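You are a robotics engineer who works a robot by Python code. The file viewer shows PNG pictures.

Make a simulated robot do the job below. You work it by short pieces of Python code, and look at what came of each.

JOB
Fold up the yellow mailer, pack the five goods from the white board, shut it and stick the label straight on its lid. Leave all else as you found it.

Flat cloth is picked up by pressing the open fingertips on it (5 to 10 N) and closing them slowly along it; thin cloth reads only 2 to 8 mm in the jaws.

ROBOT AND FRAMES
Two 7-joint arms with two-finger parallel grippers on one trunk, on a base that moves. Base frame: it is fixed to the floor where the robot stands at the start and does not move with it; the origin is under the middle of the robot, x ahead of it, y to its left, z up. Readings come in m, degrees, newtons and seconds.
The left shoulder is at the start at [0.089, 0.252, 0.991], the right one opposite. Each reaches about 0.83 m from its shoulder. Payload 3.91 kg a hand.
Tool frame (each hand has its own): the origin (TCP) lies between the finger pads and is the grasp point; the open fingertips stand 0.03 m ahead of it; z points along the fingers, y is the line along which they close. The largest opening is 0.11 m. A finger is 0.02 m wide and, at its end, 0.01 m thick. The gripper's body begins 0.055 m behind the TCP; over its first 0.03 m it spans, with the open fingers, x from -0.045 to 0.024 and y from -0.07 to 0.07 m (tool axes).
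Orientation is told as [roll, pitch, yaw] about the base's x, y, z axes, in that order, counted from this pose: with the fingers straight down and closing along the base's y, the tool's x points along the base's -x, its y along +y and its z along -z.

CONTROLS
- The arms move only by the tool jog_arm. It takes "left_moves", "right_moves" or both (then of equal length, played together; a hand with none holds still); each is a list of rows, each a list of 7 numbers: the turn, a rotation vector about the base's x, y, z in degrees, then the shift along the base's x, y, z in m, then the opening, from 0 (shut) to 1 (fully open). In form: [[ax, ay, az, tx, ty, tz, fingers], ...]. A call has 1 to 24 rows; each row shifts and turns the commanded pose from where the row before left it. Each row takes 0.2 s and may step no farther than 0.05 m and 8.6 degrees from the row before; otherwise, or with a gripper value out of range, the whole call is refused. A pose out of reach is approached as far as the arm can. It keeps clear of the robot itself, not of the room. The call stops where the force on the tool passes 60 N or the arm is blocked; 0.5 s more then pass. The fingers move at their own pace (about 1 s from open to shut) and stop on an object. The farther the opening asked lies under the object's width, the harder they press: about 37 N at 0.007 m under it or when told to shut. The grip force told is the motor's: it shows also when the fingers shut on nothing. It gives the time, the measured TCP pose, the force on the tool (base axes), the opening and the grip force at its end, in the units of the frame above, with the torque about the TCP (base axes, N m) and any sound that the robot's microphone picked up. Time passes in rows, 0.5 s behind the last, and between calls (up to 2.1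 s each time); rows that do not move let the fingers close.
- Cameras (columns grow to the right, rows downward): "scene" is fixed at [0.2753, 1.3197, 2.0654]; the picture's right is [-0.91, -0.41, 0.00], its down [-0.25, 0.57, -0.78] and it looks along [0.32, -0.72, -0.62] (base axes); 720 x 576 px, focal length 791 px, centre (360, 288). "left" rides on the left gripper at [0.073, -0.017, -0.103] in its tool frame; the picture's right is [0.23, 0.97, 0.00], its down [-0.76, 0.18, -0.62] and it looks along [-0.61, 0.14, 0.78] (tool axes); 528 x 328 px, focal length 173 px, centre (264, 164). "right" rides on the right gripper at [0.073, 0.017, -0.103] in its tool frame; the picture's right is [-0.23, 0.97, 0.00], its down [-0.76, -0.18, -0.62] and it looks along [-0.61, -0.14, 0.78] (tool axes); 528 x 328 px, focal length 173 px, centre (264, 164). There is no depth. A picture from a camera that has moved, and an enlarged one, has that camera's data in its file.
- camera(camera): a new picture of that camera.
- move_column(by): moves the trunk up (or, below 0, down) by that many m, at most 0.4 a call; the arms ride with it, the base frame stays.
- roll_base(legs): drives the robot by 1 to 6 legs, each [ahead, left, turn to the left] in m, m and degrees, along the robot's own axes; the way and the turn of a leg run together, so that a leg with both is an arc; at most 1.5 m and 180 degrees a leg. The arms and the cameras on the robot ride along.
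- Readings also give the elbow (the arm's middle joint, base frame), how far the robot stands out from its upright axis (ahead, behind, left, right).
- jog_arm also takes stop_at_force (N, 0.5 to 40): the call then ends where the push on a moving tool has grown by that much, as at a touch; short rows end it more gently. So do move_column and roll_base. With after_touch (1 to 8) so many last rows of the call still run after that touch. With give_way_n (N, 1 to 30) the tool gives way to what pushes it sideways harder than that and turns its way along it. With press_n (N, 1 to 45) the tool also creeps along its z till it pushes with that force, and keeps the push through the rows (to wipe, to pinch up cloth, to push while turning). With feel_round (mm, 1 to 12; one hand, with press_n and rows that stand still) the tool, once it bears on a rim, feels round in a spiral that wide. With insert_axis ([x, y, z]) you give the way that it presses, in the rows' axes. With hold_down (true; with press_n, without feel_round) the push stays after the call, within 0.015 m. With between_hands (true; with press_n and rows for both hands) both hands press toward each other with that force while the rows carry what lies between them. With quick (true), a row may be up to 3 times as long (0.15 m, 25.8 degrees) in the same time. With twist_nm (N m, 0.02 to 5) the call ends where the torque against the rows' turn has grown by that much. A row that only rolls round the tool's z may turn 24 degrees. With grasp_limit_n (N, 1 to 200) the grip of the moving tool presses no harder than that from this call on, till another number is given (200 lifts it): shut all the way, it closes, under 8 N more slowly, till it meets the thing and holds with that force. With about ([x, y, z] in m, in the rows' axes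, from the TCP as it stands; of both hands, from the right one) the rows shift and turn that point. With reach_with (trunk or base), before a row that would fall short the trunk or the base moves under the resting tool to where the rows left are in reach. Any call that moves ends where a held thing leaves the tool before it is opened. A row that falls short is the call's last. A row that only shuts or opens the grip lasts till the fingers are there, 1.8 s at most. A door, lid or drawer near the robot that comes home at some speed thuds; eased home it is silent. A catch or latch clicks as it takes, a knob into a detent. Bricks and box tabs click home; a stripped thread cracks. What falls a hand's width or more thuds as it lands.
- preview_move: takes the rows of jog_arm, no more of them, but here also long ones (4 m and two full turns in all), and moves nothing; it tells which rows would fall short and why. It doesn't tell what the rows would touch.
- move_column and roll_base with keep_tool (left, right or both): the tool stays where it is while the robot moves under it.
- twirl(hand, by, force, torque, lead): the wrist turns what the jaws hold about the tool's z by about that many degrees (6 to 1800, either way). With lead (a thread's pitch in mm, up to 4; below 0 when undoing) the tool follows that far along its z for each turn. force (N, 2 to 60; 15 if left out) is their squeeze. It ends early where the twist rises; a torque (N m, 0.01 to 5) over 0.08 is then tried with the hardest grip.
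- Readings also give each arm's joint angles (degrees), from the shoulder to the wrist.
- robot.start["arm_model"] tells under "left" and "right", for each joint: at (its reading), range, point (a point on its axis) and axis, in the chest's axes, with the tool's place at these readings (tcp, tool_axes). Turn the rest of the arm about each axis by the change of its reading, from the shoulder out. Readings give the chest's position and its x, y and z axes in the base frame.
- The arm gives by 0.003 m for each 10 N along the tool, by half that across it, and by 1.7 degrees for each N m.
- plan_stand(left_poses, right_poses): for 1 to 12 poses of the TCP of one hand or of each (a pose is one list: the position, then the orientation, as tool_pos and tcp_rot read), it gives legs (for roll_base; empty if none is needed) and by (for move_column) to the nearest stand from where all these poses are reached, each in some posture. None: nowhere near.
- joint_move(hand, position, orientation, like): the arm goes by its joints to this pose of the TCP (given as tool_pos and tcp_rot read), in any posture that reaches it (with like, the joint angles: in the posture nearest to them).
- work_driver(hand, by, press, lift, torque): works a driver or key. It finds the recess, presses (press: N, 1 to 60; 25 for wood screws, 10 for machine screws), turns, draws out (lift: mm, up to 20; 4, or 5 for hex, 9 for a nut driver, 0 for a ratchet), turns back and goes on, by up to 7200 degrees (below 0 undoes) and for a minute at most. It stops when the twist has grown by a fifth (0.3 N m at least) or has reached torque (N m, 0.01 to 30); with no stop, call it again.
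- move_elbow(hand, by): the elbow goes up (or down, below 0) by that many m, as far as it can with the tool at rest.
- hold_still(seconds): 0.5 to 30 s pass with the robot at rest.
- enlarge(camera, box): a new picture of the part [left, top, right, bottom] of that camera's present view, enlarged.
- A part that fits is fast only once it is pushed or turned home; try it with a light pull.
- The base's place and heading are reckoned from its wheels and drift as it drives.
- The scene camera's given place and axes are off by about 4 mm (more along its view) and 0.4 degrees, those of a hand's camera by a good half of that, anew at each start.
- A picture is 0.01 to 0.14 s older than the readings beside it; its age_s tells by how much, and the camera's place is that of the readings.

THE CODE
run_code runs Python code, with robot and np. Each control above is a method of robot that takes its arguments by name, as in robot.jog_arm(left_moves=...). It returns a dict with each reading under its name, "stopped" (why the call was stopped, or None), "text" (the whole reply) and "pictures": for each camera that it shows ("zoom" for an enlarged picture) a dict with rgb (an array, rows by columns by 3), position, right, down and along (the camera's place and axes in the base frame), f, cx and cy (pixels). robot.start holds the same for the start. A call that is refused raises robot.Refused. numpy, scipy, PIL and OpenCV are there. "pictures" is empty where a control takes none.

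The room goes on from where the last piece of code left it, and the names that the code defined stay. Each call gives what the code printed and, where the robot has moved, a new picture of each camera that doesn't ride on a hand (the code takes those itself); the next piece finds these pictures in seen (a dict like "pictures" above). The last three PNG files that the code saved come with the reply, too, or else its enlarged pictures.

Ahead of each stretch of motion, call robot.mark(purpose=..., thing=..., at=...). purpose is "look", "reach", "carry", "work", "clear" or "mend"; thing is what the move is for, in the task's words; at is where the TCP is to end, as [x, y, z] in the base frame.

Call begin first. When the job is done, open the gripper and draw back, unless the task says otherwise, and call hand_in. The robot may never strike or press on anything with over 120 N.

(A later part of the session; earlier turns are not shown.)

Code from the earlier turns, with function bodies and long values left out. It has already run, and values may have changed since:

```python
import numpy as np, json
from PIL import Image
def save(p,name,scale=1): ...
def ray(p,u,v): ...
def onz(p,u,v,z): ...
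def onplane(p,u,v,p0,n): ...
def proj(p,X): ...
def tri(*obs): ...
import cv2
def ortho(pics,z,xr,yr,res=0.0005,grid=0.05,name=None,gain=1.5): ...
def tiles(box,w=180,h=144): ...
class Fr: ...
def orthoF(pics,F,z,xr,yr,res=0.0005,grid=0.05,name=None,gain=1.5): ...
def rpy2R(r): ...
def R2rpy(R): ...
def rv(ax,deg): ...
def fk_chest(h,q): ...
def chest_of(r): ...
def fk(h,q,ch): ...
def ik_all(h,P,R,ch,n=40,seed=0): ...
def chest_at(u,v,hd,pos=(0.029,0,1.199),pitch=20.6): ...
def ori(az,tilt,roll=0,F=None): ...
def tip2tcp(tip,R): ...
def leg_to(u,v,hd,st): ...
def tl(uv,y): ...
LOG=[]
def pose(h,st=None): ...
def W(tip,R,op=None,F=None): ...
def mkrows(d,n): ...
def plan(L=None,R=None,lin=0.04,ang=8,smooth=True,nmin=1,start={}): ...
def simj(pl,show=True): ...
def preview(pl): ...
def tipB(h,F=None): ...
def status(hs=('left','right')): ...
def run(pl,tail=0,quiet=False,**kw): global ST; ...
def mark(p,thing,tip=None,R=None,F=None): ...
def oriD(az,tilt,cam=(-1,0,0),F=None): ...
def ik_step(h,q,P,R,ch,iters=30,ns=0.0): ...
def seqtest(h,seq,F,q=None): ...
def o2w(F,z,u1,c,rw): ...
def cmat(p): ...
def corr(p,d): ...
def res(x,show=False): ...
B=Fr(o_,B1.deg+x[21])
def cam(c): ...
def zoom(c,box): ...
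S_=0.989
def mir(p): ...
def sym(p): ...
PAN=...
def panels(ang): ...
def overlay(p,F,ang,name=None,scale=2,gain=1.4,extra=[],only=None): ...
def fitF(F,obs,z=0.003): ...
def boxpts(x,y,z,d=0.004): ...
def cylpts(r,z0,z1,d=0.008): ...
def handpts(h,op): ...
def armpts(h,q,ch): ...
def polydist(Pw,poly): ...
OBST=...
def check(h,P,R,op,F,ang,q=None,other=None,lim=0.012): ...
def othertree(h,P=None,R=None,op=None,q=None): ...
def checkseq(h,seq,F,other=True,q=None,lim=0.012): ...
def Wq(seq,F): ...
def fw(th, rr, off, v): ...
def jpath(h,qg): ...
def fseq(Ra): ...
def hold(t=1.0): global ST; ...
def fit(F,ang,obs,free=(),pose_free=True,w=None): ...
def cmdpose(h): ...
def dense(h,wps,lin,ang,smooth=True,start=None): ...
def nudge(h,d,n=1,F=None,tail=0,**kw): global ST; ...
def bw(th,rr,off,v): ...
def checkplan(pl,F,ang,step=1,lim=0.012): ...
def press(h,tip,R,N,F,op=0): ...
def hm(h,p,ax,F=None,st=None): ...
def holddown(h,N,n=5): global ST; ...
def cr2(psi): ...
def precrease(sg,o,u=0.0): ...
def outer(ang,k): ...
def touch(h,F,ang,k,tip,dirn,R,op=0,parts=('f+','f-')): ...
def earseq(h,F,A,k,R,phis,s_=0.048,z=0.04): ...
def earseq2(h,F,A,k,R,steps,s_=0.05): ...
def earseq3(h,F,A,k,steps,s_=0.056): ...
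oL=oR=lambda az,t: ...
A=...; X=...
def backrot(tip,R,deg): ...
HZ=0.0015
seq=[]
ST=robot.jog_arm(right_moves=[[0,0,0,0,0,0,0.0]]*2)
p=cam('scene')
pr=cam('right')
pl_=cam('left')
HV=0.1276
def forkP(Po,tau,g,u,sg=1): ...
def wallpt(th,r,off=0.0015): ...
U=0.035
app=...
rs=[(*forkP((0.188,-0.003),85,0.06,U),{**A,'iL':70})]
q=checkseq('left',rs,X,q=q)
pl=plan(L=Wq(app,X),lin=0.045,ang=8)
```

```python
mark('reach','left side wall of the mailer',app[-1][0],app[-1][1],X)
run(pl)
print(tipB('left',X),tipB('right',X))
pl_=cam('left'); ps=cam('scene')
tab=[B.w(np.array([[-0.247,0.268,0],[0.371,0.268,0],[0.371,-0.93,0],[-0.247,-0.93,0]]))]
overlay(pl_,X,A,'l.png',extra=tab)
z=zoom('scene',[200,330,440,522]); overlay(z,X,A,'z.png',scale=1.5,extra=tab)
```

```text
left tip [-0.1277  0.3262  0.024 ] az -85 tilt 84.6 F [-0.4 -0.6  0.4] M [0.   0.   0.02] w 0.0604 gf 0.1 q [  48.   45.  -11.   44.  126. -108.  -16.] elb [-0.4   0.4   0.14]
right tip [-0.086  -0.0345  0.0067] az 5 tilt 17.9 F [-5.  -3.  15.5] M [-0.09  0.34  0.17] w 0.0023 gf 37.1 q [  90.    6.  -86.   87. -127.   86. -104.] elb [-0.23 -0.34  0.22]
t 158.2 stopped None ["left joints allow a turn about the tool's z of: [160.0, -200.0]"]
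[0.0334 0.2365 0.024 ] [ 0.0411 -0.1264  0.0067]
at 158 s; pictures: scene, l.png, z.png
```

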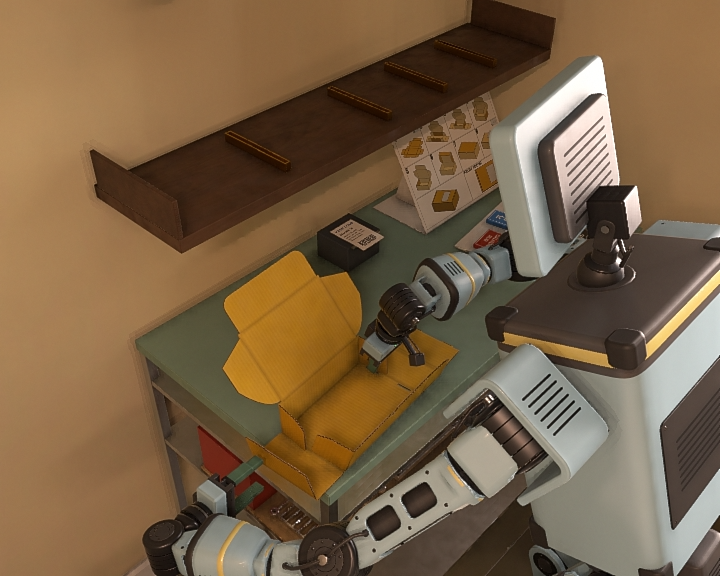

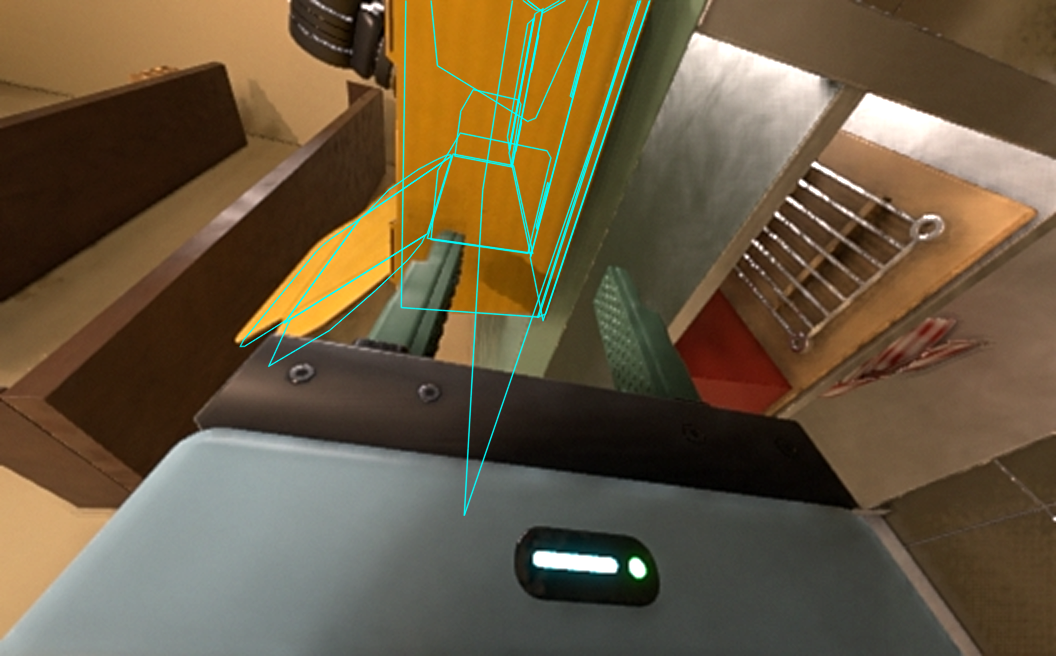

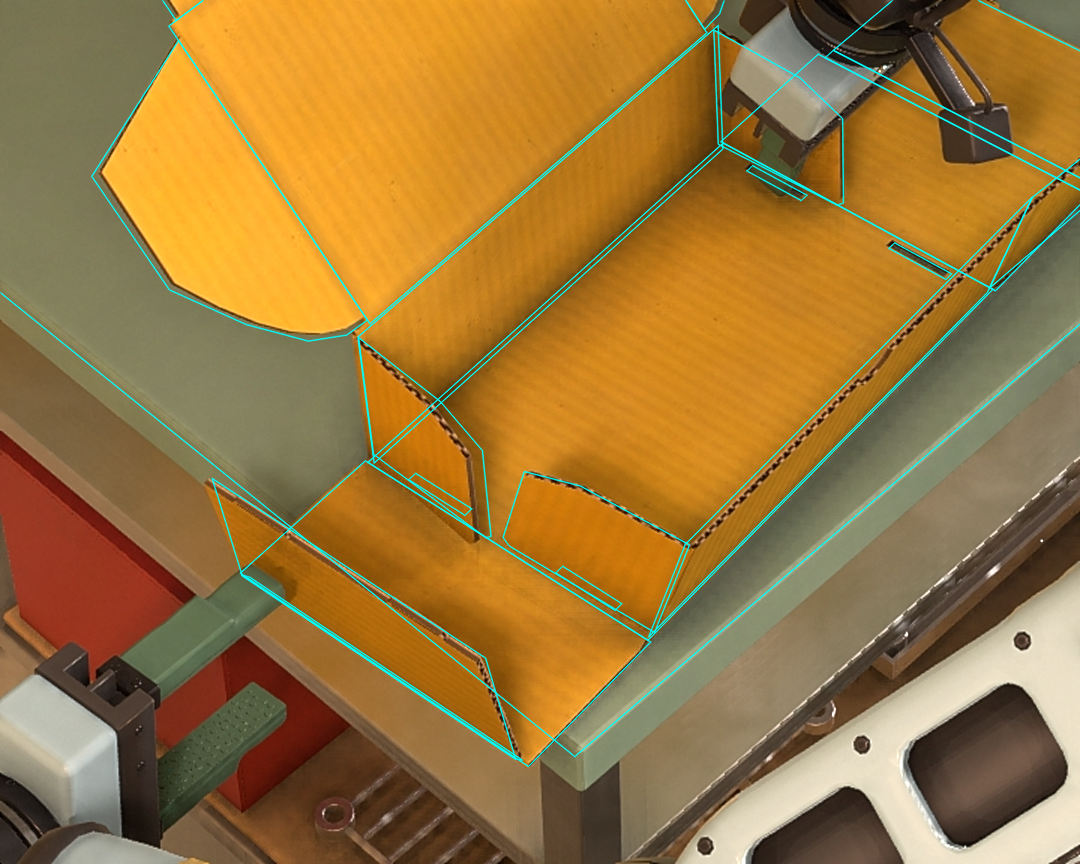

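```python
mark('work','left side wall of the mailer',rs[3][0],rs[3][1],X)
pl=plan(L=Wq(rs[:4],X),lin=0.016,ang=5)
print(len(pl['left'][0]))
run(pl)
print(tipB('left',X),tipB('right',X), hm('left',[0,HV,HZ],[1,0,0]))
A2={**A,'sL':45}
pl_=cam('left')
overlay(pl_,X,A2,'l.png',only=['sL','iL','tL','bot'])
z=zoom('scene',[200,330,440,522]); overlay(z,X,A2,'z.png',scale=1.5)
```

```text
8
left tip [-0.117   0.2521  0.0702] az -85 tilt 73.1 F [ 0.1  2.3 -1.7] M [ 0.14  0.01 -0.01] w 0.0644 gf 1.4 q [ 39.  51. -11.  77. 124. -88.   3.] elb [-0.44  0.42  0.14]
right tip [-0.0834 -0.033   0.0079] az 7 tilt 17.9 F [-2.4 -1.1 12.9] M [ 0.32  0.36 -0.07] w 0.0023 gf 37.7 q [  90.    6.  -86.   88. -127.   86. -104.] elb [-0.23 -0.34  0.22]
t 160.8 stopped None ["left joints allow a turn about the tool's z of: [180.0, -180.0]"]
[0.0371 0.1617 0.0702] [ 0.0437 -0.1252  0.0079] -0.14564781799421747
at 161 s; pictures: scene, l.png, z.png
```

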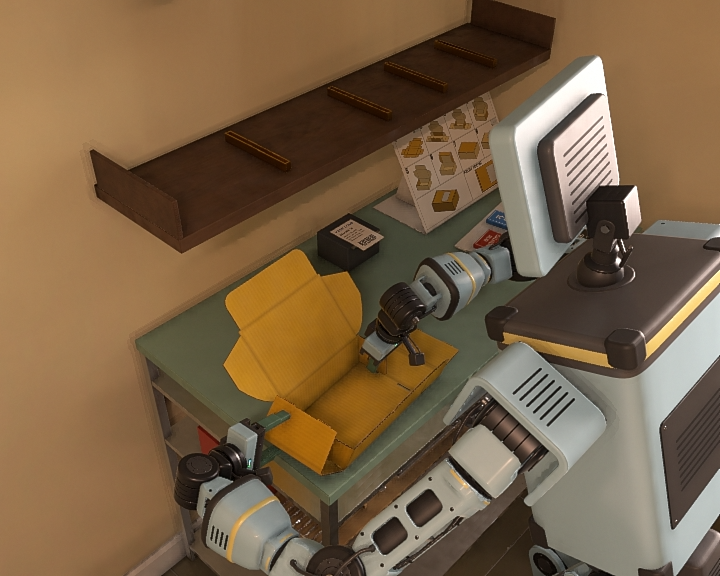

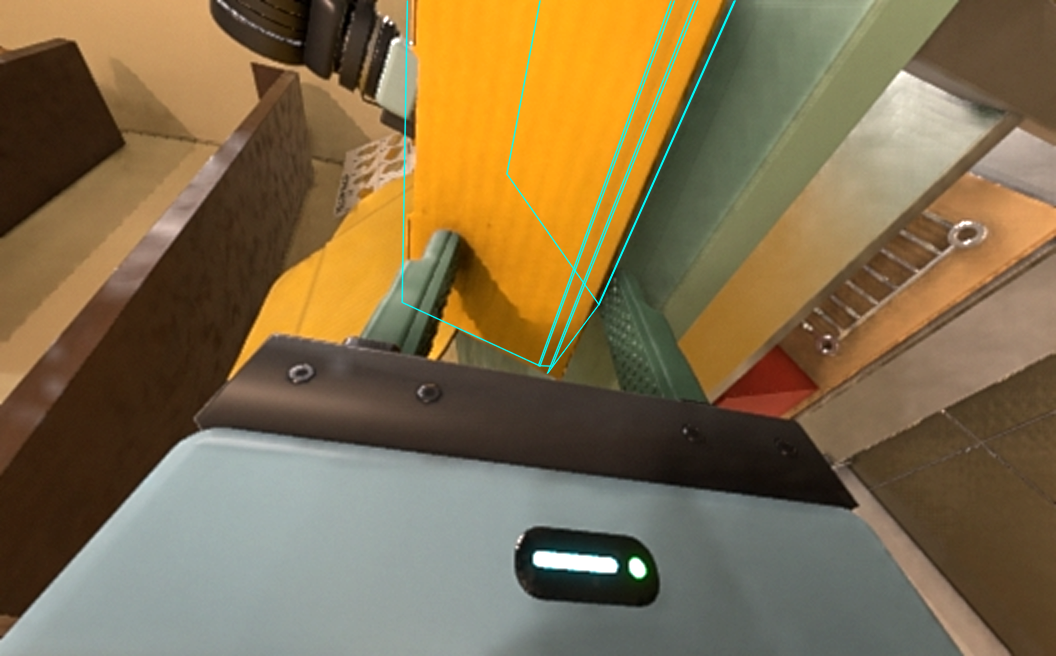

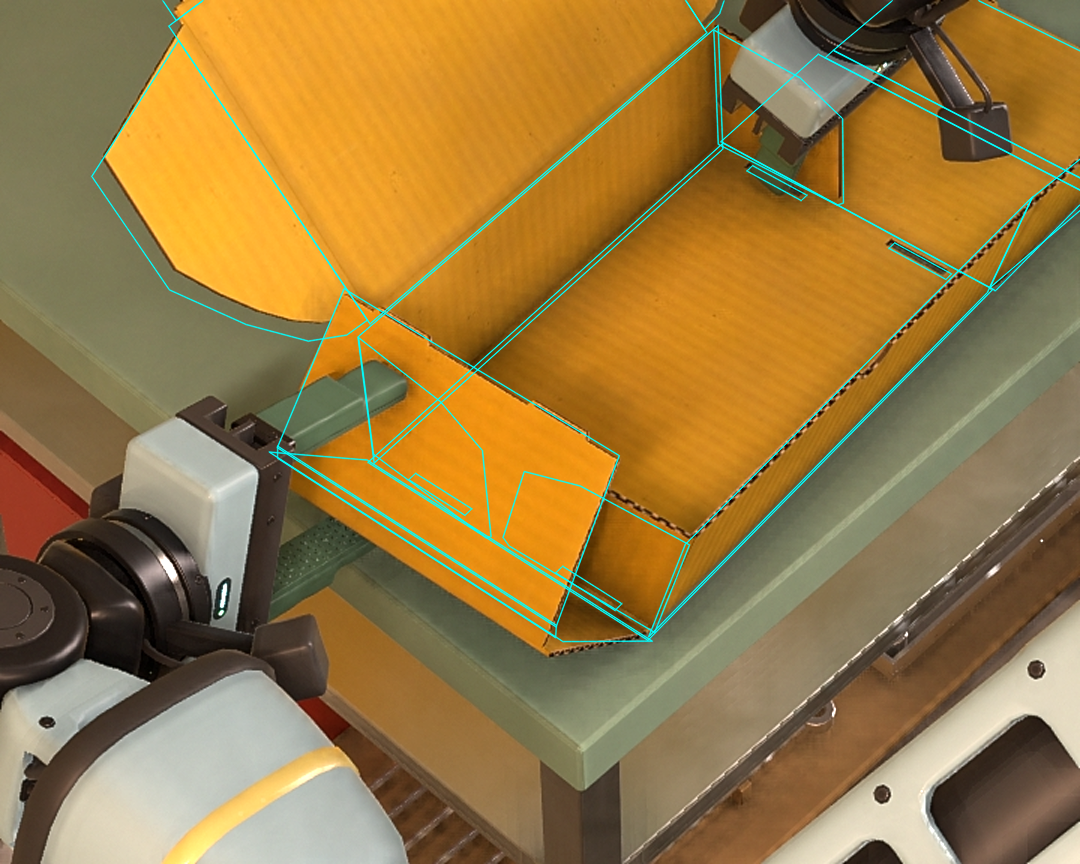

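```python
rs2=[]
for th,tau,g in ((55,66,0.066),(68,56,0.067),(80,45,0.066),(90,35,0.064)):
    rs2.append((*forkP(wallpt(th,0.055),tau,g,U),{**A,'sL':th,'eFL':max(79,th),'eBL':max(85,th)}))
pl=plan(L=Wq(rs2,X),lin=0.012,ang=5)
print(len(pl['left'][0]))
mark('work','left side wall of the mailer',rs2[-1][0],rs2[-1][1],X)
run(pl)
print(tipB('left',X),tipB('right',X), hm('left',[0,HV,HZ],[1,0,0]))
A2={**A,'sL':90,'eFL':90,'eBL':90}
pl_=cam('left')
overlay(pl_,X,A2,'l.png',only=['sL','iL','tL','bot','F'])
z=zoom('scene',[200,330,440,522]); overlay(z,X,A2,'z.png',scale=1.5)
```

```text
8
left tip [-0.1158  0.193   0.0763] az -85 tilt 35.1 F [0.7 2.1 0.3] M [0.05 0.01 0.01] w 0.0648 gf 1.2 q [ 55.  55. -28. 102.  93. -86.  36.] elb [-0.4   0.43  0.18]
right tip [-0.0834 -0.0332  0.0078] az 5 tilt 17.9 F [-3.6 -0.1 15.7] M [-0.09  0.35 -0.03] w 0.0022 gf 37.2 q [  90.    6.  -86.   87. -128.   86. -104.] elb [-0.23 -0.34  0.22]
t 163.1 stopped None ["left joints allow a turn about the tool's z of: [200.0, -130.0]"]
[0.0328 0.1028 0.0763] [ 0.0438 -0.1255  0.0078] -0.14915482488154577
at 163 s; pictures: scene, l.png, z.png
```

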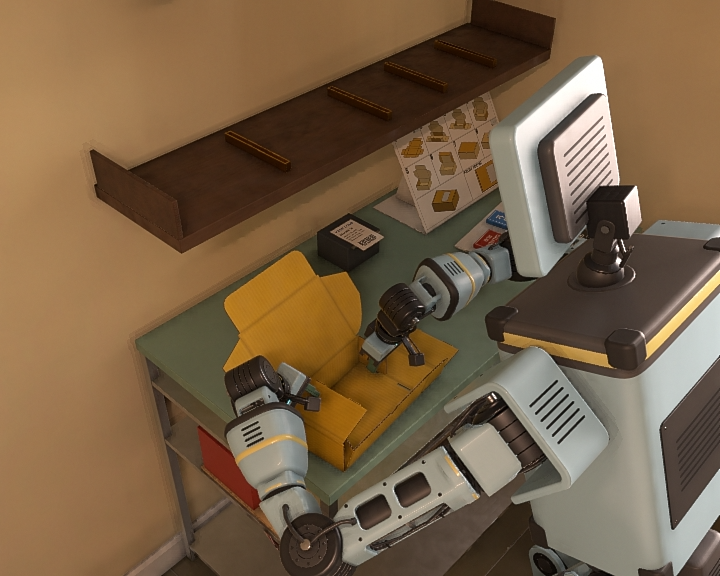

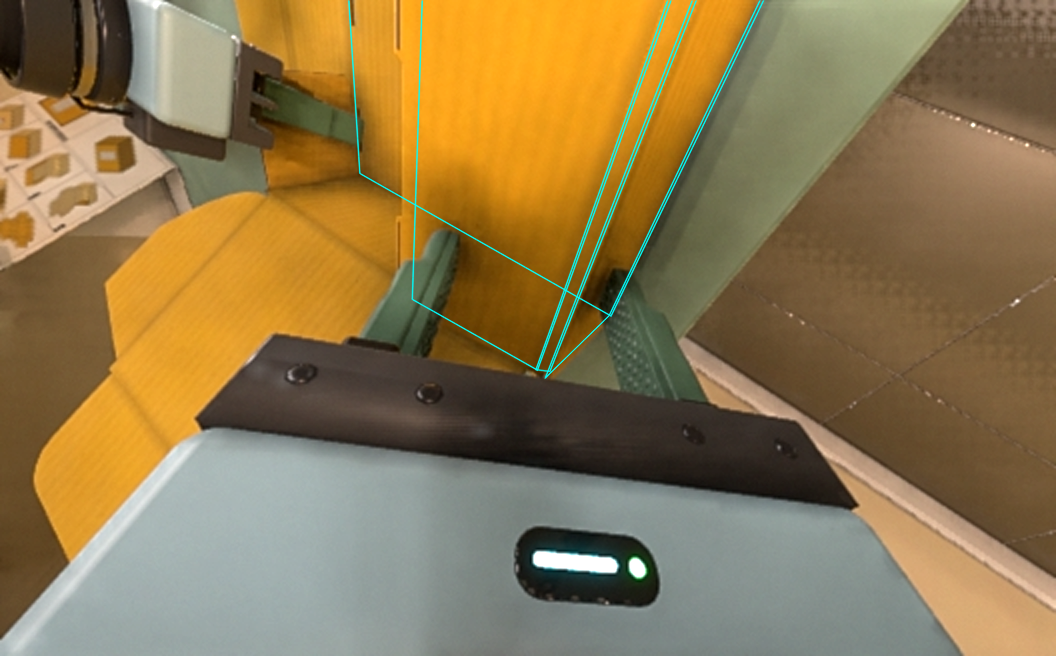

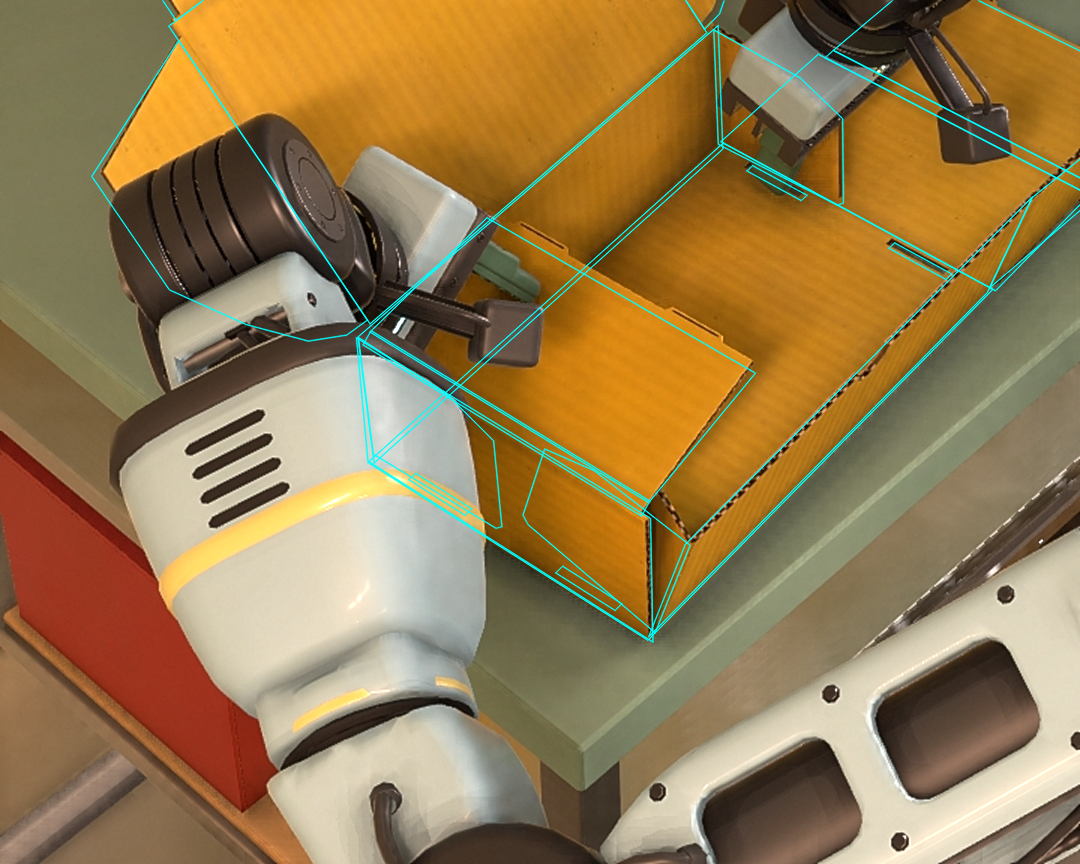

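```python
z=zoom('scene',[310,400,400,472]); Z1=z
ims=[overlay(z,X,None,None,scale=1.3,gain=1.8)]
print(z['rgb'].shape)
im=overlay(z,X,{**A2,'eFL':105},'z2.png',scale=1.5,gain=1.8,only=['eFL','F','sL','iL','tL'])
overlay(z,X,None,'z1.png',scale=1.5,gain=1.8)
```

```text
(576, 720, 3)
at 163 s; pictures: z2.png, z1.png
```

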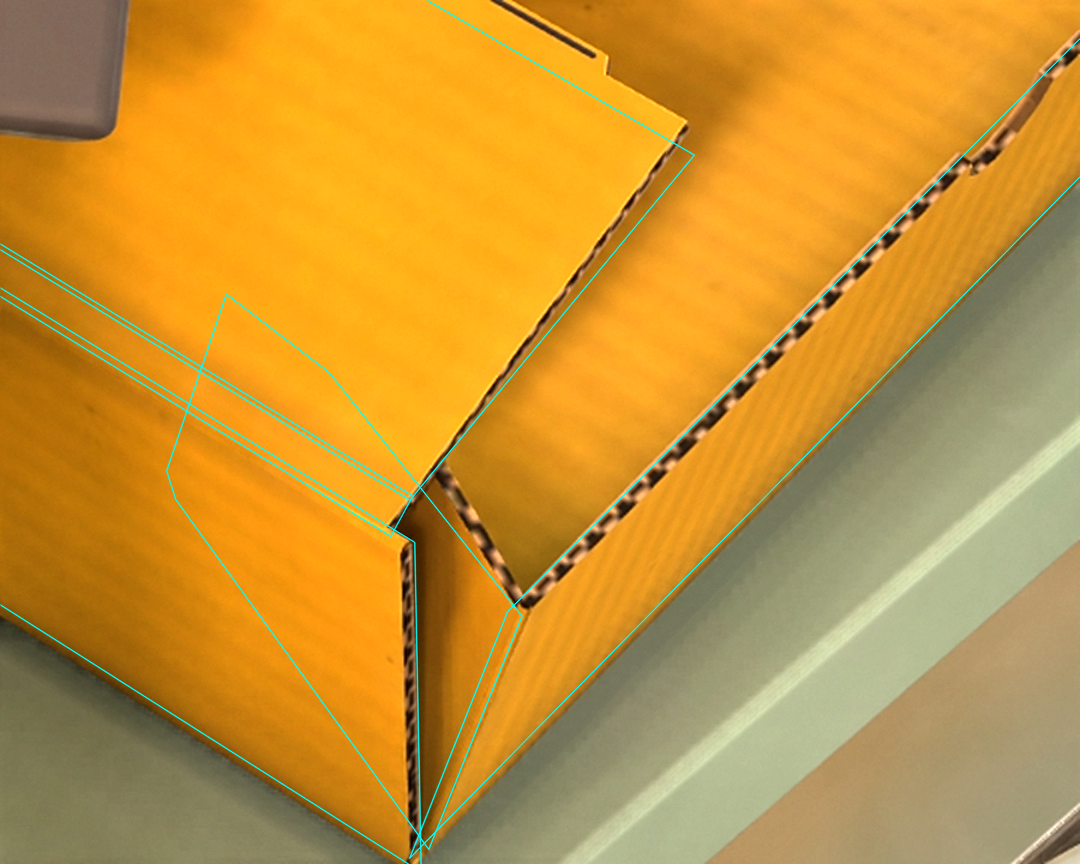

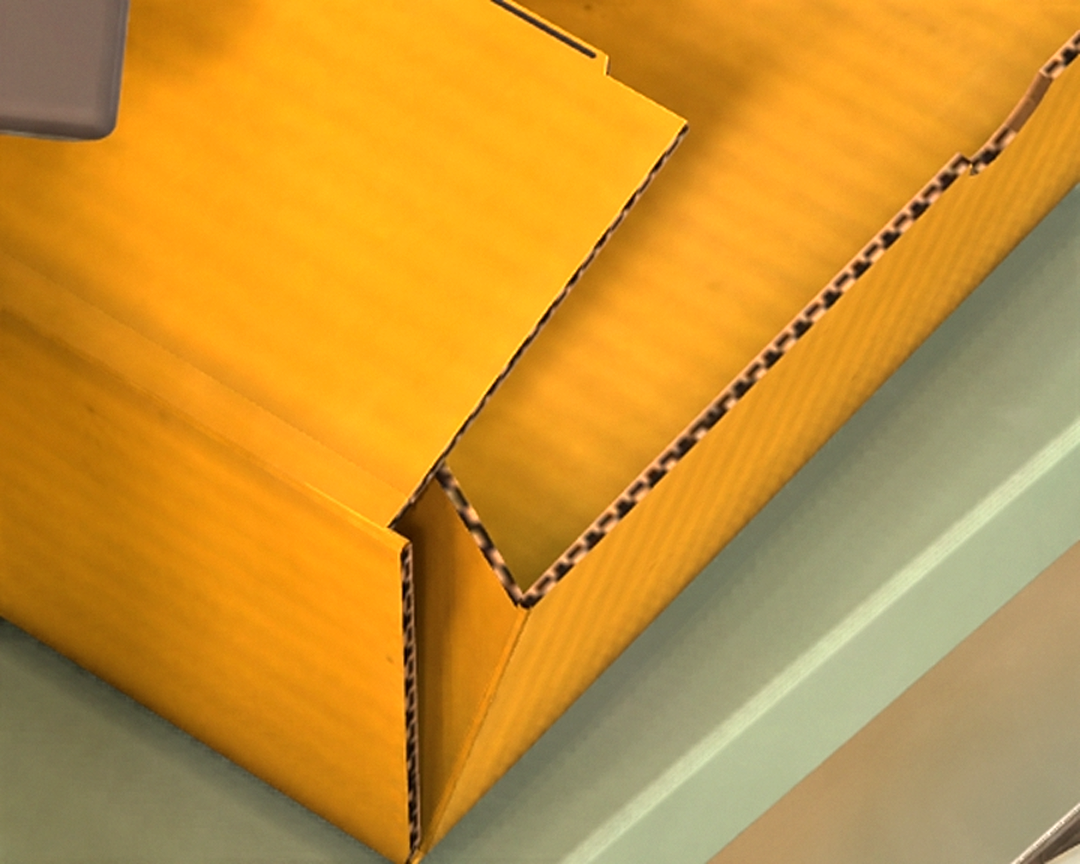

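```python
C2=np.array([0.1206,0.081])
def rollP(psi,tau,u,vo=0.1295,sg=1,r=0.05,dz=0):
    a=np.radians(psi);Pi=C2+r*np.array([-np.sin(a),np.cos(a)])+0.003*np.array([np.cos(a),np.sin(a)])+[0,dz]
    t=np.radians(tau);g=(vo-Pi[0])/np.cos(t);Po=Pi-g*np.array([-np.cos(t),np.sin(t)])
    return forkP(Po,tau,g,u,sg)
def Aroll(psi): return {**A,'sL':90,'eFL':90,'eBL':90,'F':88,'tL':min(90,psi*0.6),'iL':psi-min(90,psi*0.6)}
ro=[(*rollP(p,t,U),Aroll(p)) for p,t in ((88,26),(100,17),(118,7),(140,0),(160,0),(175,0))]
checkseq('left',ro,X,lim=0.008)
pl=plan(L=Wq(ro[:3],X),lin=0.008,ang=5)
print(len(pl['left'][0]))
mark('work','left inner wall of the mailer',ro[2][0],ro[2][1],X)
run(pl,stop_at_force=14)
print(tipB('left',X),tipB('right',X), hm('left',[0,*C2],[1,0,0]))
A2=Aroll(118)
pl_=cam('left')
overlay(pl_,X,A2,'l.png',only=['sL','iL','tL','bot','F'])
z=zoom('scene',[250,360,400,480]); overlay(z,X,A2,'z.png',scale=1.5,gain=1.7)
```

```text
[0.035 0.1   0.071] [ 67.  58. -44. 104.  90. -84.  42.]  | f+~eBL 6, f+~sL 4, f-~iL 1
[0.035 0.1   0.066] [ 78.  58. -58. 106.  87. -85.  48.]  | f+~eBL 6, f+~sL 4, f-~iL 2
[0.035 0.102 0.057] [ 89.  56. -72. 106.  83. -87.  54.]  | f+~eBL 6, f+~sL 4, f+~tL 6, f-~iL 3
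[0.035 0.108 0.045] [ 96.  54. -84. 106.  81. -87.  57.]  | f+~eBL 6, f+~sL 3, f+~tL 3, f+~iL 8, f-~iL 5
[0.035 0.115 0.035] [ 97.  55. -87. 105.  81. -85.  56.]  | f+~eBL 6, f+~sL 3, f+~tL 2, f+~iL 7, f-~iL 5
[0.035 0.121 0.031] [ 98.  56. -88. 105.  81. -84.  55.]  | f+~eBL 6, f+~sL 3, f+~tL 2, f+~iL 7, f-~tL 7, f-~iL 5
6
left tip [-0.113   0.19    0.0787] az -85 tilt 26.9 F [-0.2 -0.2  4. ] M [-0.07 -0.05 -0.04] w 0.0614 gf 1.5 q [ 60.  54. -33. 104.  87. -91.  42.] elb [-0.38  0.42  0.19]
right tip [-0.0833 -0.0336  0.0078] az 5 tilt 17.9 F [-2.  -0.1 14.7] M [-0.07  0.28 -0.05] w 0.0022 gf 36.7 q [  90.    6.  -86.   87. -128.   86. -104.] elb [-0.23 -0.34  0.22]
t 164.4 stopped stopped in row 4 (left hand): the force on the tool changed by as much as was asked; the commanded pose now lies on the row's line, as far along as the tool got ["left joints allow a turn about the tool's z of: [210.0, -130.0]", "stopped in row 4 (left hand): the force on the tool changed by as much as was asked; the commanded pose now lies on the row's line, as far along as the tool got"]
[0.0352 0.0995 0.0787] [ 0.0438 -0.1258  0.0078] -0.09842745843808536
at 164 s; pictures: scene, l.png, z.png
```

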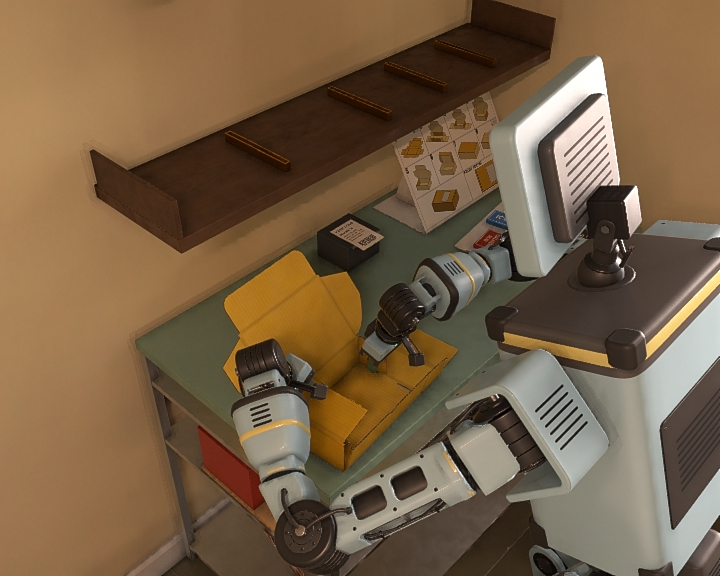

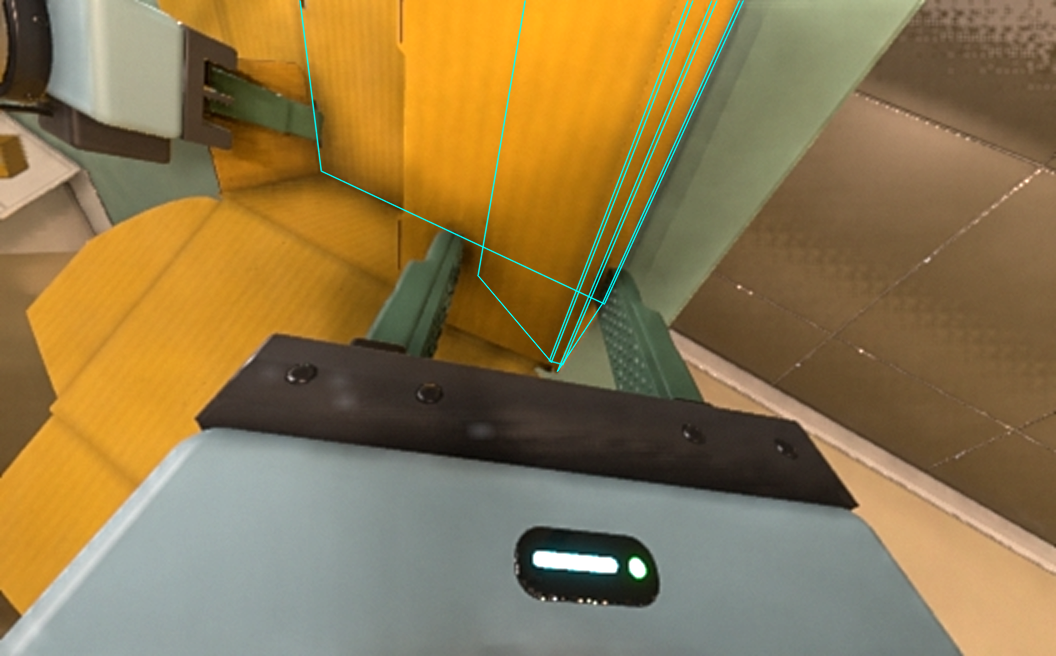

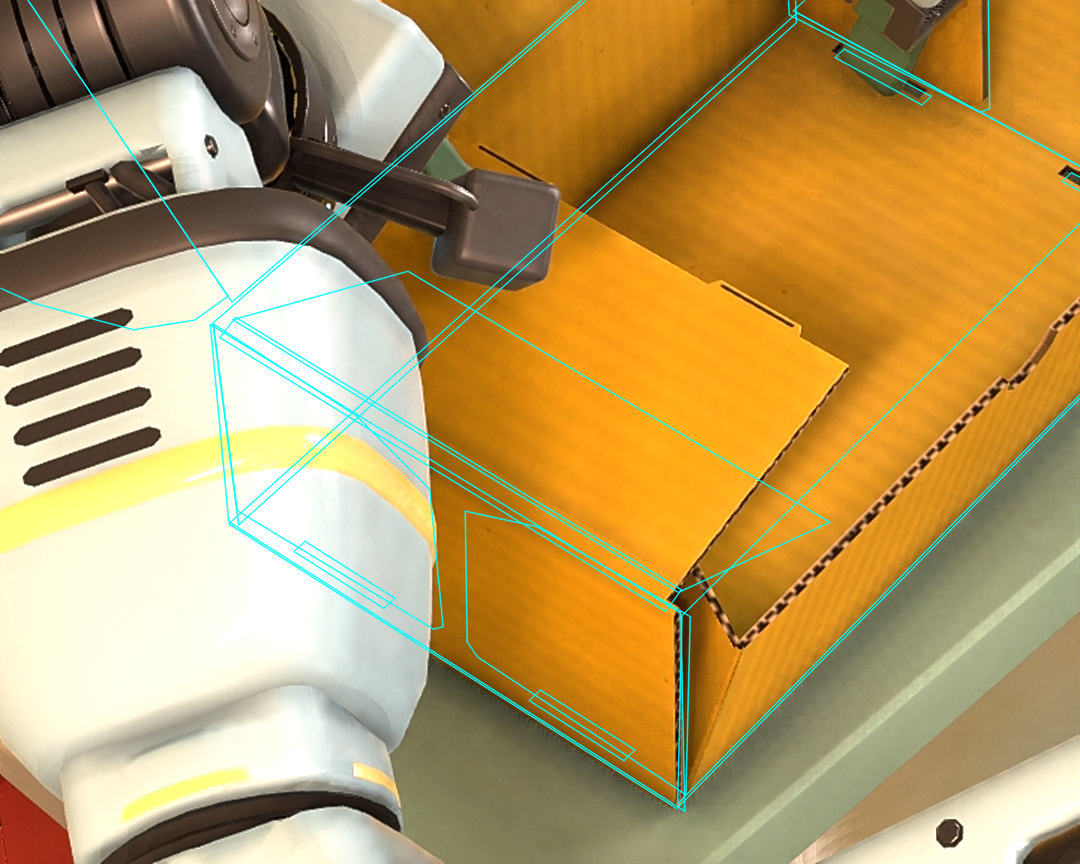

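```python
Z2=zoom('scene',[310,400,400,472])
a=overlay(Z1,X,None,None,scale=1.5,gain=1.6); b=overlay(Z2,X,None,None,scale=1.5,gain=1.6)
Image.fromarray(b).save('z1.png')
g=lambda im:cv2.cvtColor(im,cv2.COLOR_RGB2GRAY)
Image.fromarray(np.dstack([g(a),g(b),g(b)])).save('z2.png')
print(LOG[-1]['text'])
```

```text
t: 164.4
left_tool_pos: [0.7912, 0.4236, 0.9645]
left_tcp_rot: [-26.9, 0.1, -14.4]
left_contact_force: [-0.3, -0.1, 4.0]
left_moment: [-0.08, -0.02, -0.04]
left_gripper_width: 0.0614
left_finger_force: 1.5
left_joint angles: [60.5, 53.5, -32.8, 104.0, 86.7, -90.9, 41.6]
left_elbow: [0.6138, 0.7214, 1.0468]
right_tool_pos: [0.7317, 0.1923, 0.8953]
right_tcp_rot: [-0.1, -17.9, -14.6]
right_contact_force: [-1.9, 0.6, 14.7]
right_still pressing with: 14
right_moment: [0.03, 0.29, -0.05]
right_gripper_width: 0.0022
right_finger_force: 36.7
right_joint angles: [90.2, 5.5, -86.2, 87.1, -127.5, 86.3, -104.1]
right_elbow: [0.4997, -0.0468, 1.0813]
left joints allow a turn about the tool's z of: [210.0, -130.0]
trunk travel left (down, up): [-0.452, 0.062]
robot x, y, heading: [0.2493, 0.3117, -20.0]
stands out: [0.521, 0.28, 0.59, 0.32]
chest position: [0.2724, 0.3046, 1.2002]
chest axes: [[0.8815, -0.3207, -0.3466], [0.342, 0.9397, 0.0002], [0.3257, -0.1187, 0.938]]
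stopped in row 4 (left hand): the force on the tool changed by as much as was asked; the commanded pose now lies on the row's line, as far along as the tool got
at 164 s; pictures: z1.png, z2.png
```

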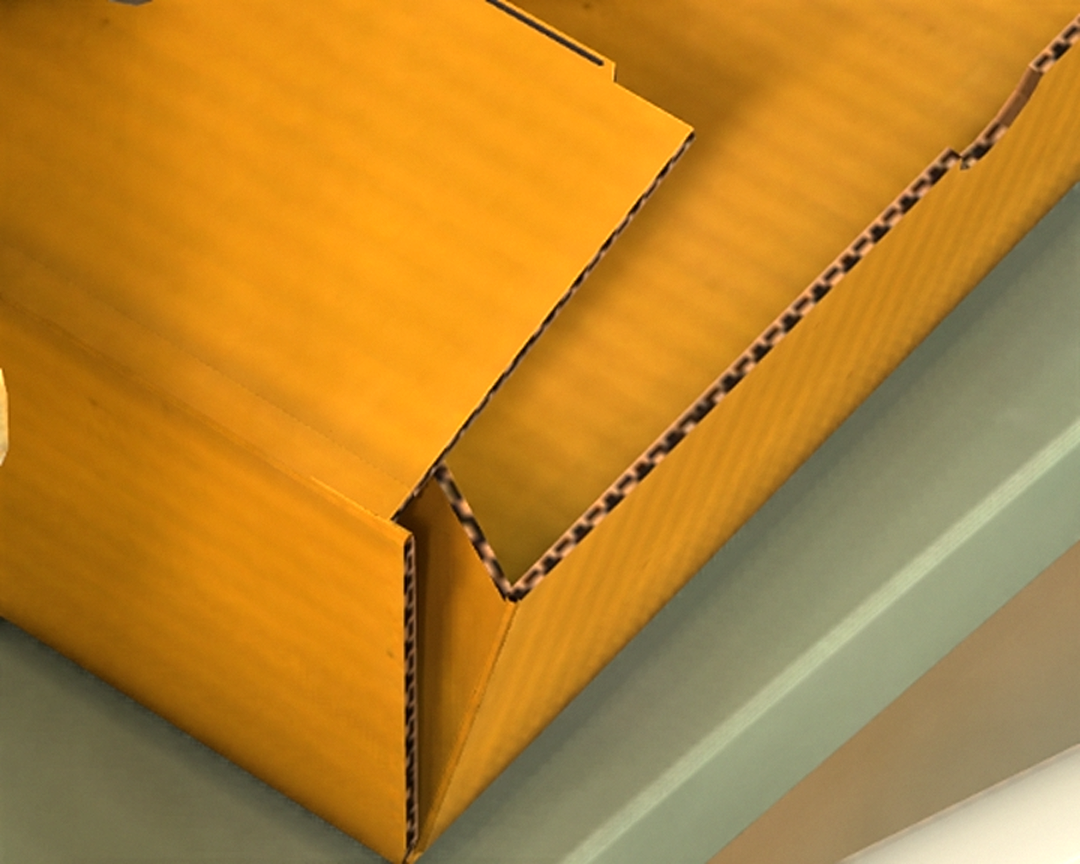

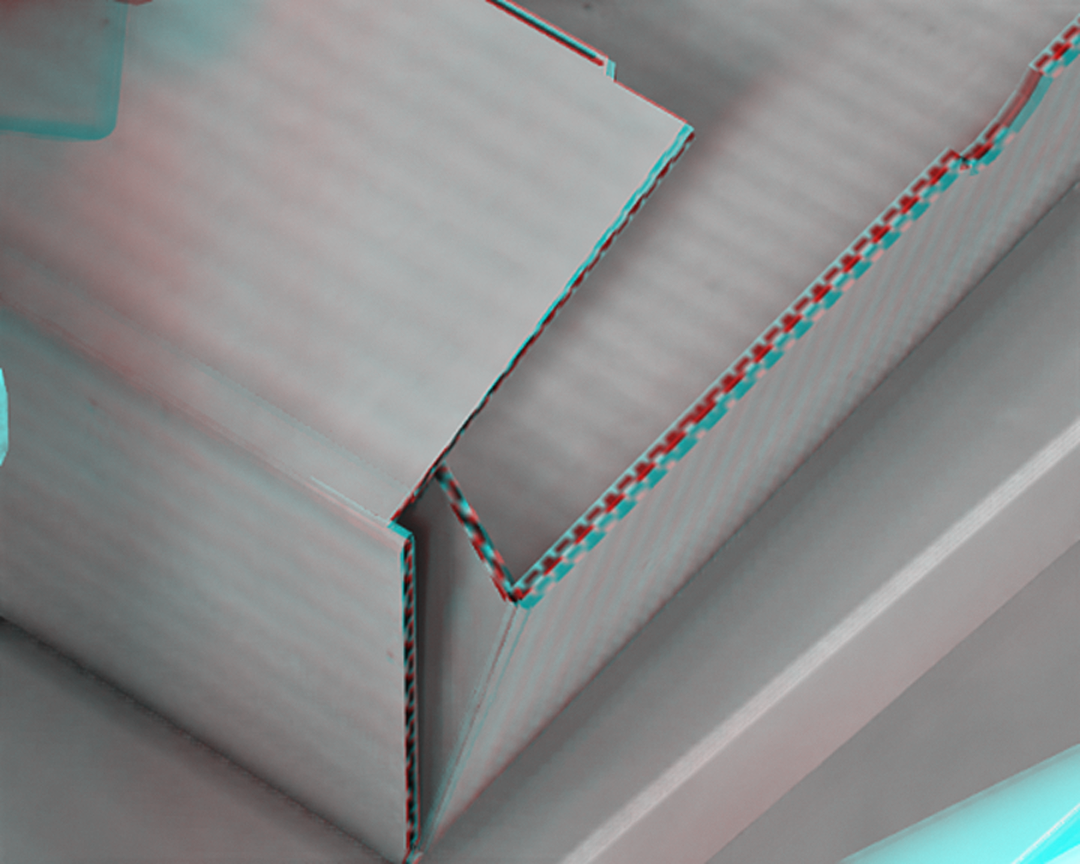

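```python
s1=[(*rollP(88,24,U),Aroll(88)),(*rollP(104,16,U),Aroll(104))]
pl=plan(L=Wq(s1,X),lin=0.004,ang=3)
print(len(pl['left'][0]))
mark('work','left inner wall of the mailer',s1[-1][0],s1[-1][1],X)
run(pl,stop_at_force=26)
print(tipB('left',X),tipB('right',X), hm('left',[0,*C2],[1,0,0]))
Z3=zoom('scene',[310,400,400,472])
overlay(Z3,X,None,'z1.png',scale=1.5,gain=1.6)
pl_=cam('left'); overlay(pl_,X,None,'l.png')
```

```text
4
left tip [-0.1114  0.1908  0.0799] az -83 tilt 19.1 F [-1.1  2.8  4.4] M [-0.13  0.02 -0.02] w 0.0647 gf 0.0 q [ 65.  52. -37. 106.  81. -96.  46.] elb [-0.37  0.42  0.19]
right tip [-0.0833 -0.0336  0.0078] az 5 tilt 17.9 F [-1.8 -0.6 14.8] M [-0.1   0.37 -0.05] w 0.0022 gf 36.8 q [  90.    6.  -86.   87. -128.   86. -104.] elb [-0.23 -0.34  0.22]
t 166.0 stopped stopped in row 4 (left hand): the force on the tool changed by as much as was asked; the commanded pose now lies on the row's line, as far along as the tool got ["left joints allow a turn about the tool's z of: [210.0, -130.0]", "stopped in row 4 (left hand): the force on the tool changed by as much as was asked; the commanded pose now lies on the row's line, as far along as the tool got"]
[0.0369 0.1002 0.0799] [ 0.0438 -0.1258  0.0078] -0.25601610097520144
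at 166 s; pictures: scene, z1.png, l.png
```

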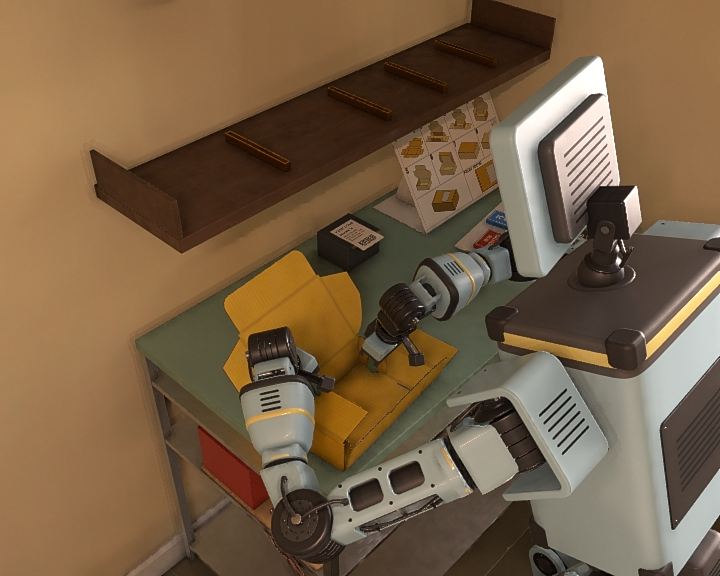

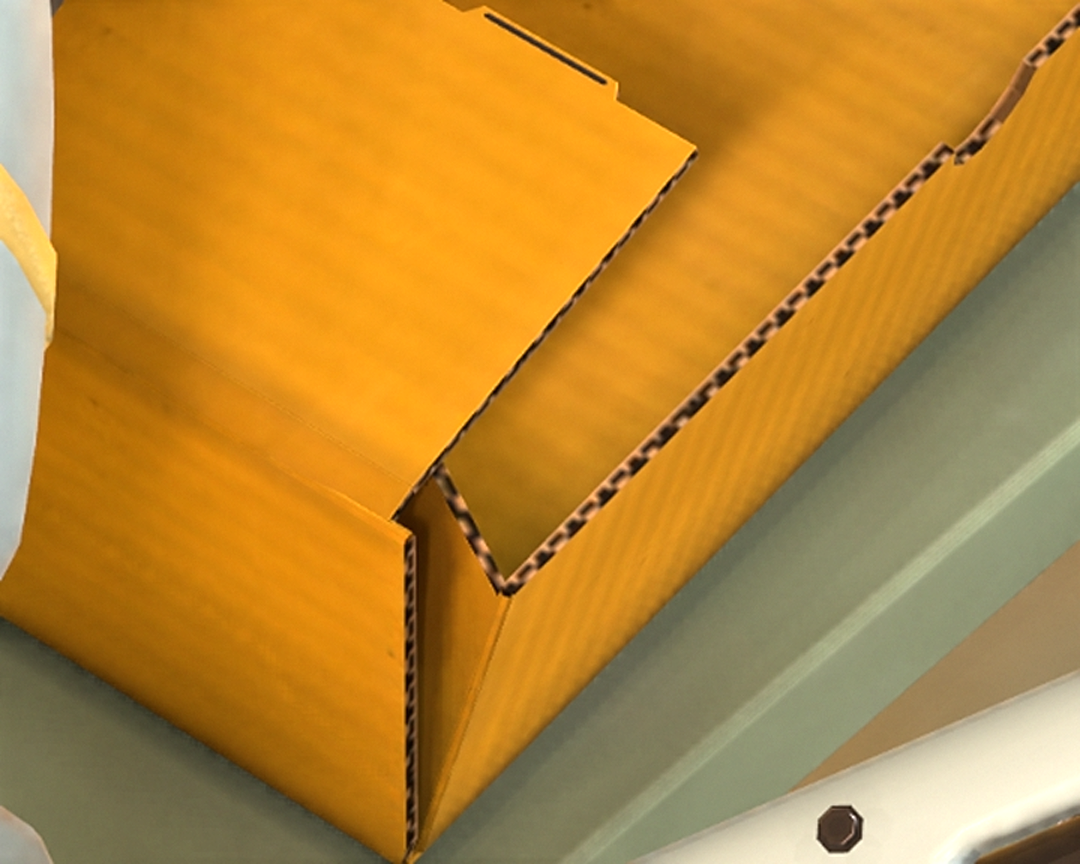

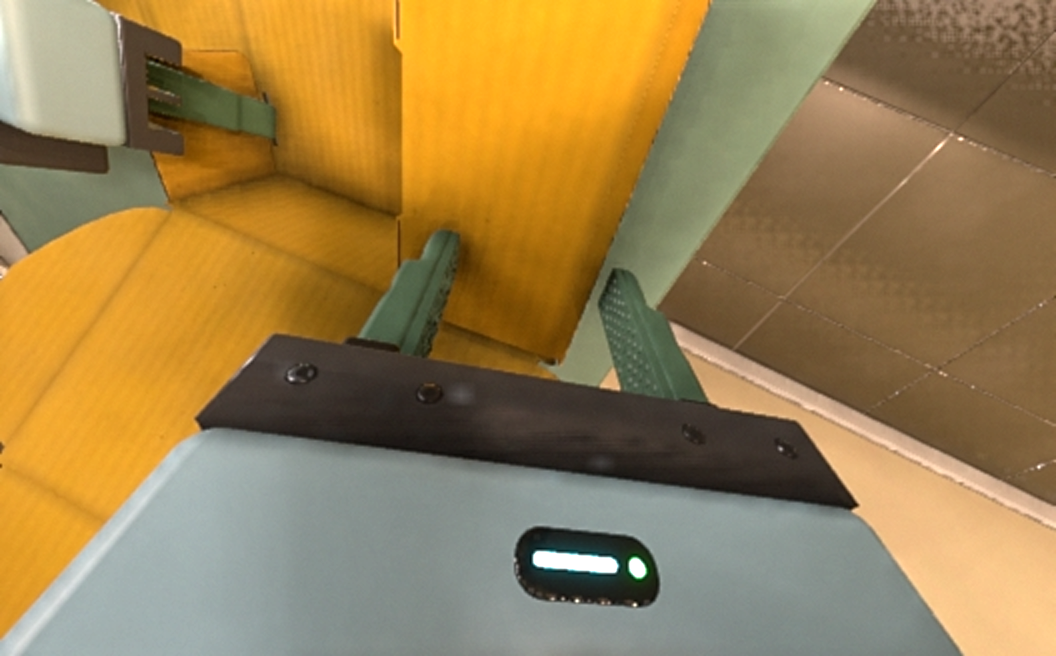

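```python
def fork2(Po,Pi,sg=1):
    "pad-tip centres (X frame) -> tip,R,op ; camera side toward the robot"
    Po=np.array(Po,float);Pi=np.array(Pi,float);d=Pi-Po;g=np.linalg.norm(d);d/=g
    z=np.array([0,0,-1.])+d*d[2];z/=np.linalg.norm(z);x=np.cross(d,z)
    if x[0]>0: x=-x
    return list((Po+Pi)/2), X.R@np.stack([x,np.cross(z,x),z],1), g/0.11
def forkA(Po,tau,g,al):
    t=np.radians(tau);a=np.radians(al);return fork2(Po,np.array(Po)+g*np.array([np.cos(t)*np.sin(a),-np.cos(t)*np.cos(a),np.sin(t)]))
def pads(h,F=None,st=None):
    F=F or X;st=st or ST;P,R=pose(h,st);w=st[h+'_gripper_width'];t=P+0.03*R[:,2]
    a,b=F.l(t+R[:,1]*w/2),F.l(t-R[:,1]*w/2);return a.round(4),b.round(4)
print(pads('left'))
def Ath(th): return {**A,'sL':th,'eFL':max(79,th),'eBL':max(85,th),'F':76}
hop=[]
for th,tau,g,u,al in ((88,34,0.066,0.036,0),(76,47,0.068,0.035,0),(60,60,0.068,0.033,0),(44,70,0.068,0.02,3),(39,72,0.07,-0.02,10),(46,68,0.07,-0.05,16),(62,58,0.07,-0.055,20),(78,45,0.072,-0.055,23),(90,34,0.073,-0.055,25)):
    w=wallpt(th,0.056,0.0015+0.01*np.sin(np.radians(al)));hop.append((*forkA([u,*w],tau,g,al),Ath(th)))
hop.append((*fork2([-0.055,0.1335,0.060],[-0.028,0.073,0.0885]),Ath(90)))
q=checkseq('left',hop,X,lim=0.008)
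piv=[(*fork2([-0.068,0.146,0.06],[-0.028,0.073,0.0885]),Ath(90)),(*fork2([-0.092,0.144,0.06],[-0.028,0.073,0.0885]),Ath(90)),(*fork2([-0.103,0.130,0.06],[-0.028,0.073,0.0885]),Ath(90))]
print([round(p[2],2) for p in piv])
q=checkseq('left',piv,X,q=q,lim=0.008)
```

```text
(array([0.0372, 0.1308, 0.0693]), array([0.0367, 0.0696, 0.0904]))
[0.036 0.104 0.076] [ 65.  61. -44. 102.  99. -78.  36.]  | f+~eBL 6, f+~sL 3, f-~iL 2
[0.035 0.119 0.08 ] [ 58.  65. -40.  97. 113. -72.  22.]  | f+~sL 3, f-~iL 4
[0.033 0.14  0.079] [ 46.  61. -26.  89. 123. -76.  10.]  | f+~sL 3, f-~iL 1
[0.021 0.158 0.071] [ 32.  55.  -9.  86. 125. -80.   6.]  | f+~sL 3, f-~iL 0
[-0.018  0.163  0.068] [ 14.  50.  10.  98. 121. -77.  11.]  | f+~sL 4, f-~iL 0
[-0.046  0.157  0.071] [  3.  47.  20. 110. 113. -73.  20.]  | f+~sL 4, f-~iL 0
[-0.049  0.141  0.078] [  1.  51.  20. 120. 102. -68.  35.]  | f+~sL 4, f-~iL 1
[-0.045  0.121  0.081] [  7.  64.   9. 128.  91. -63.  55.]  | f+~sL 3, f-~iL 6
[-0.042  0.106  0.078] [ 28.  70. -12. 130.  82. -67.  72.]  | f+~eFL 6, f+~sL 3
[-0.042  0.103  0.074] [ 47.  67. -29. 129.  79. -80.  78.]  | f+~eFL 6, f+~sL 4, f-~iL 0
[np.float64(0.8), np.float64(0.91), np.float64(0.89)]
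[-0.048  0.109  0.074] [ 56.  70. -40. 131.  78. -80.  87.]  | f-~iL 0
[-0.06   0.108  0.074] [ 64.  72. -50. 136.  73. -80. 106.]  | f-~iL 0
[-0.066  0.102  0.074] [ 69.  71. -55. 139.  69. -81. 121.]  | f-~iL 0
at 166 s; pictures: none, as the robot has not moved
```

```python
print([j['range'] for j in robot.start['arm_model']['left']['joints']] if 'joints' in robot.start['arm_model']['left'] else robot.start['arm_model']['left'])
pl=plan(L=Wq(hop+piv,X),lin=0.03,ang=8.4); print(len(pl['left'][0]))
r=preview(pl)
```

```text
{'at': [16.31, 121.88, 37.69, 107.97, 122.69, -93.13, 34.81], 'range': [[-66.0, 170.0], [-23.0, 147.0], [-147.0, 147.0], [2.0, 144.0], [-164.0, 164.0], [-115.0, 115.0], [-172.0, 172.0]], 'point': [[0.02, 0.182, 0.0], [0.02, 0.252, 0.0], [0.0052, 0.3368, 0.0506], [-0.0109, 0.5249, 0.1903], [0.0524, 0.4902, 0.2634], [0.1839, 0.3713, 0.3739], [0.2164, 0.3713, 0.3296]], 'axis': [[0.0, -1.0, 0.0], [0.9598, 0.0, 0.2808], [0.1483, -0.8491, -0.507], [0.7754, 0.418, -0.4733], [-0.6296, 0.5692, -0.5288], [-0.4595, -0.8216, -0.3373], [-0.5911, -0.0005, 0.8066]], 'slides': [False, False, False, False, False, False, False], 'tcp': [0.2962, 0.3714, 0.2207], 'tool_axes': [[-0.8066, -0.001, -0.5911], [-0.0011, 1.0, -0.0002], [0.5911, 0.0005, -0.8066]]}
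18
every row is in reach
at 166 s; pictures: scene
```

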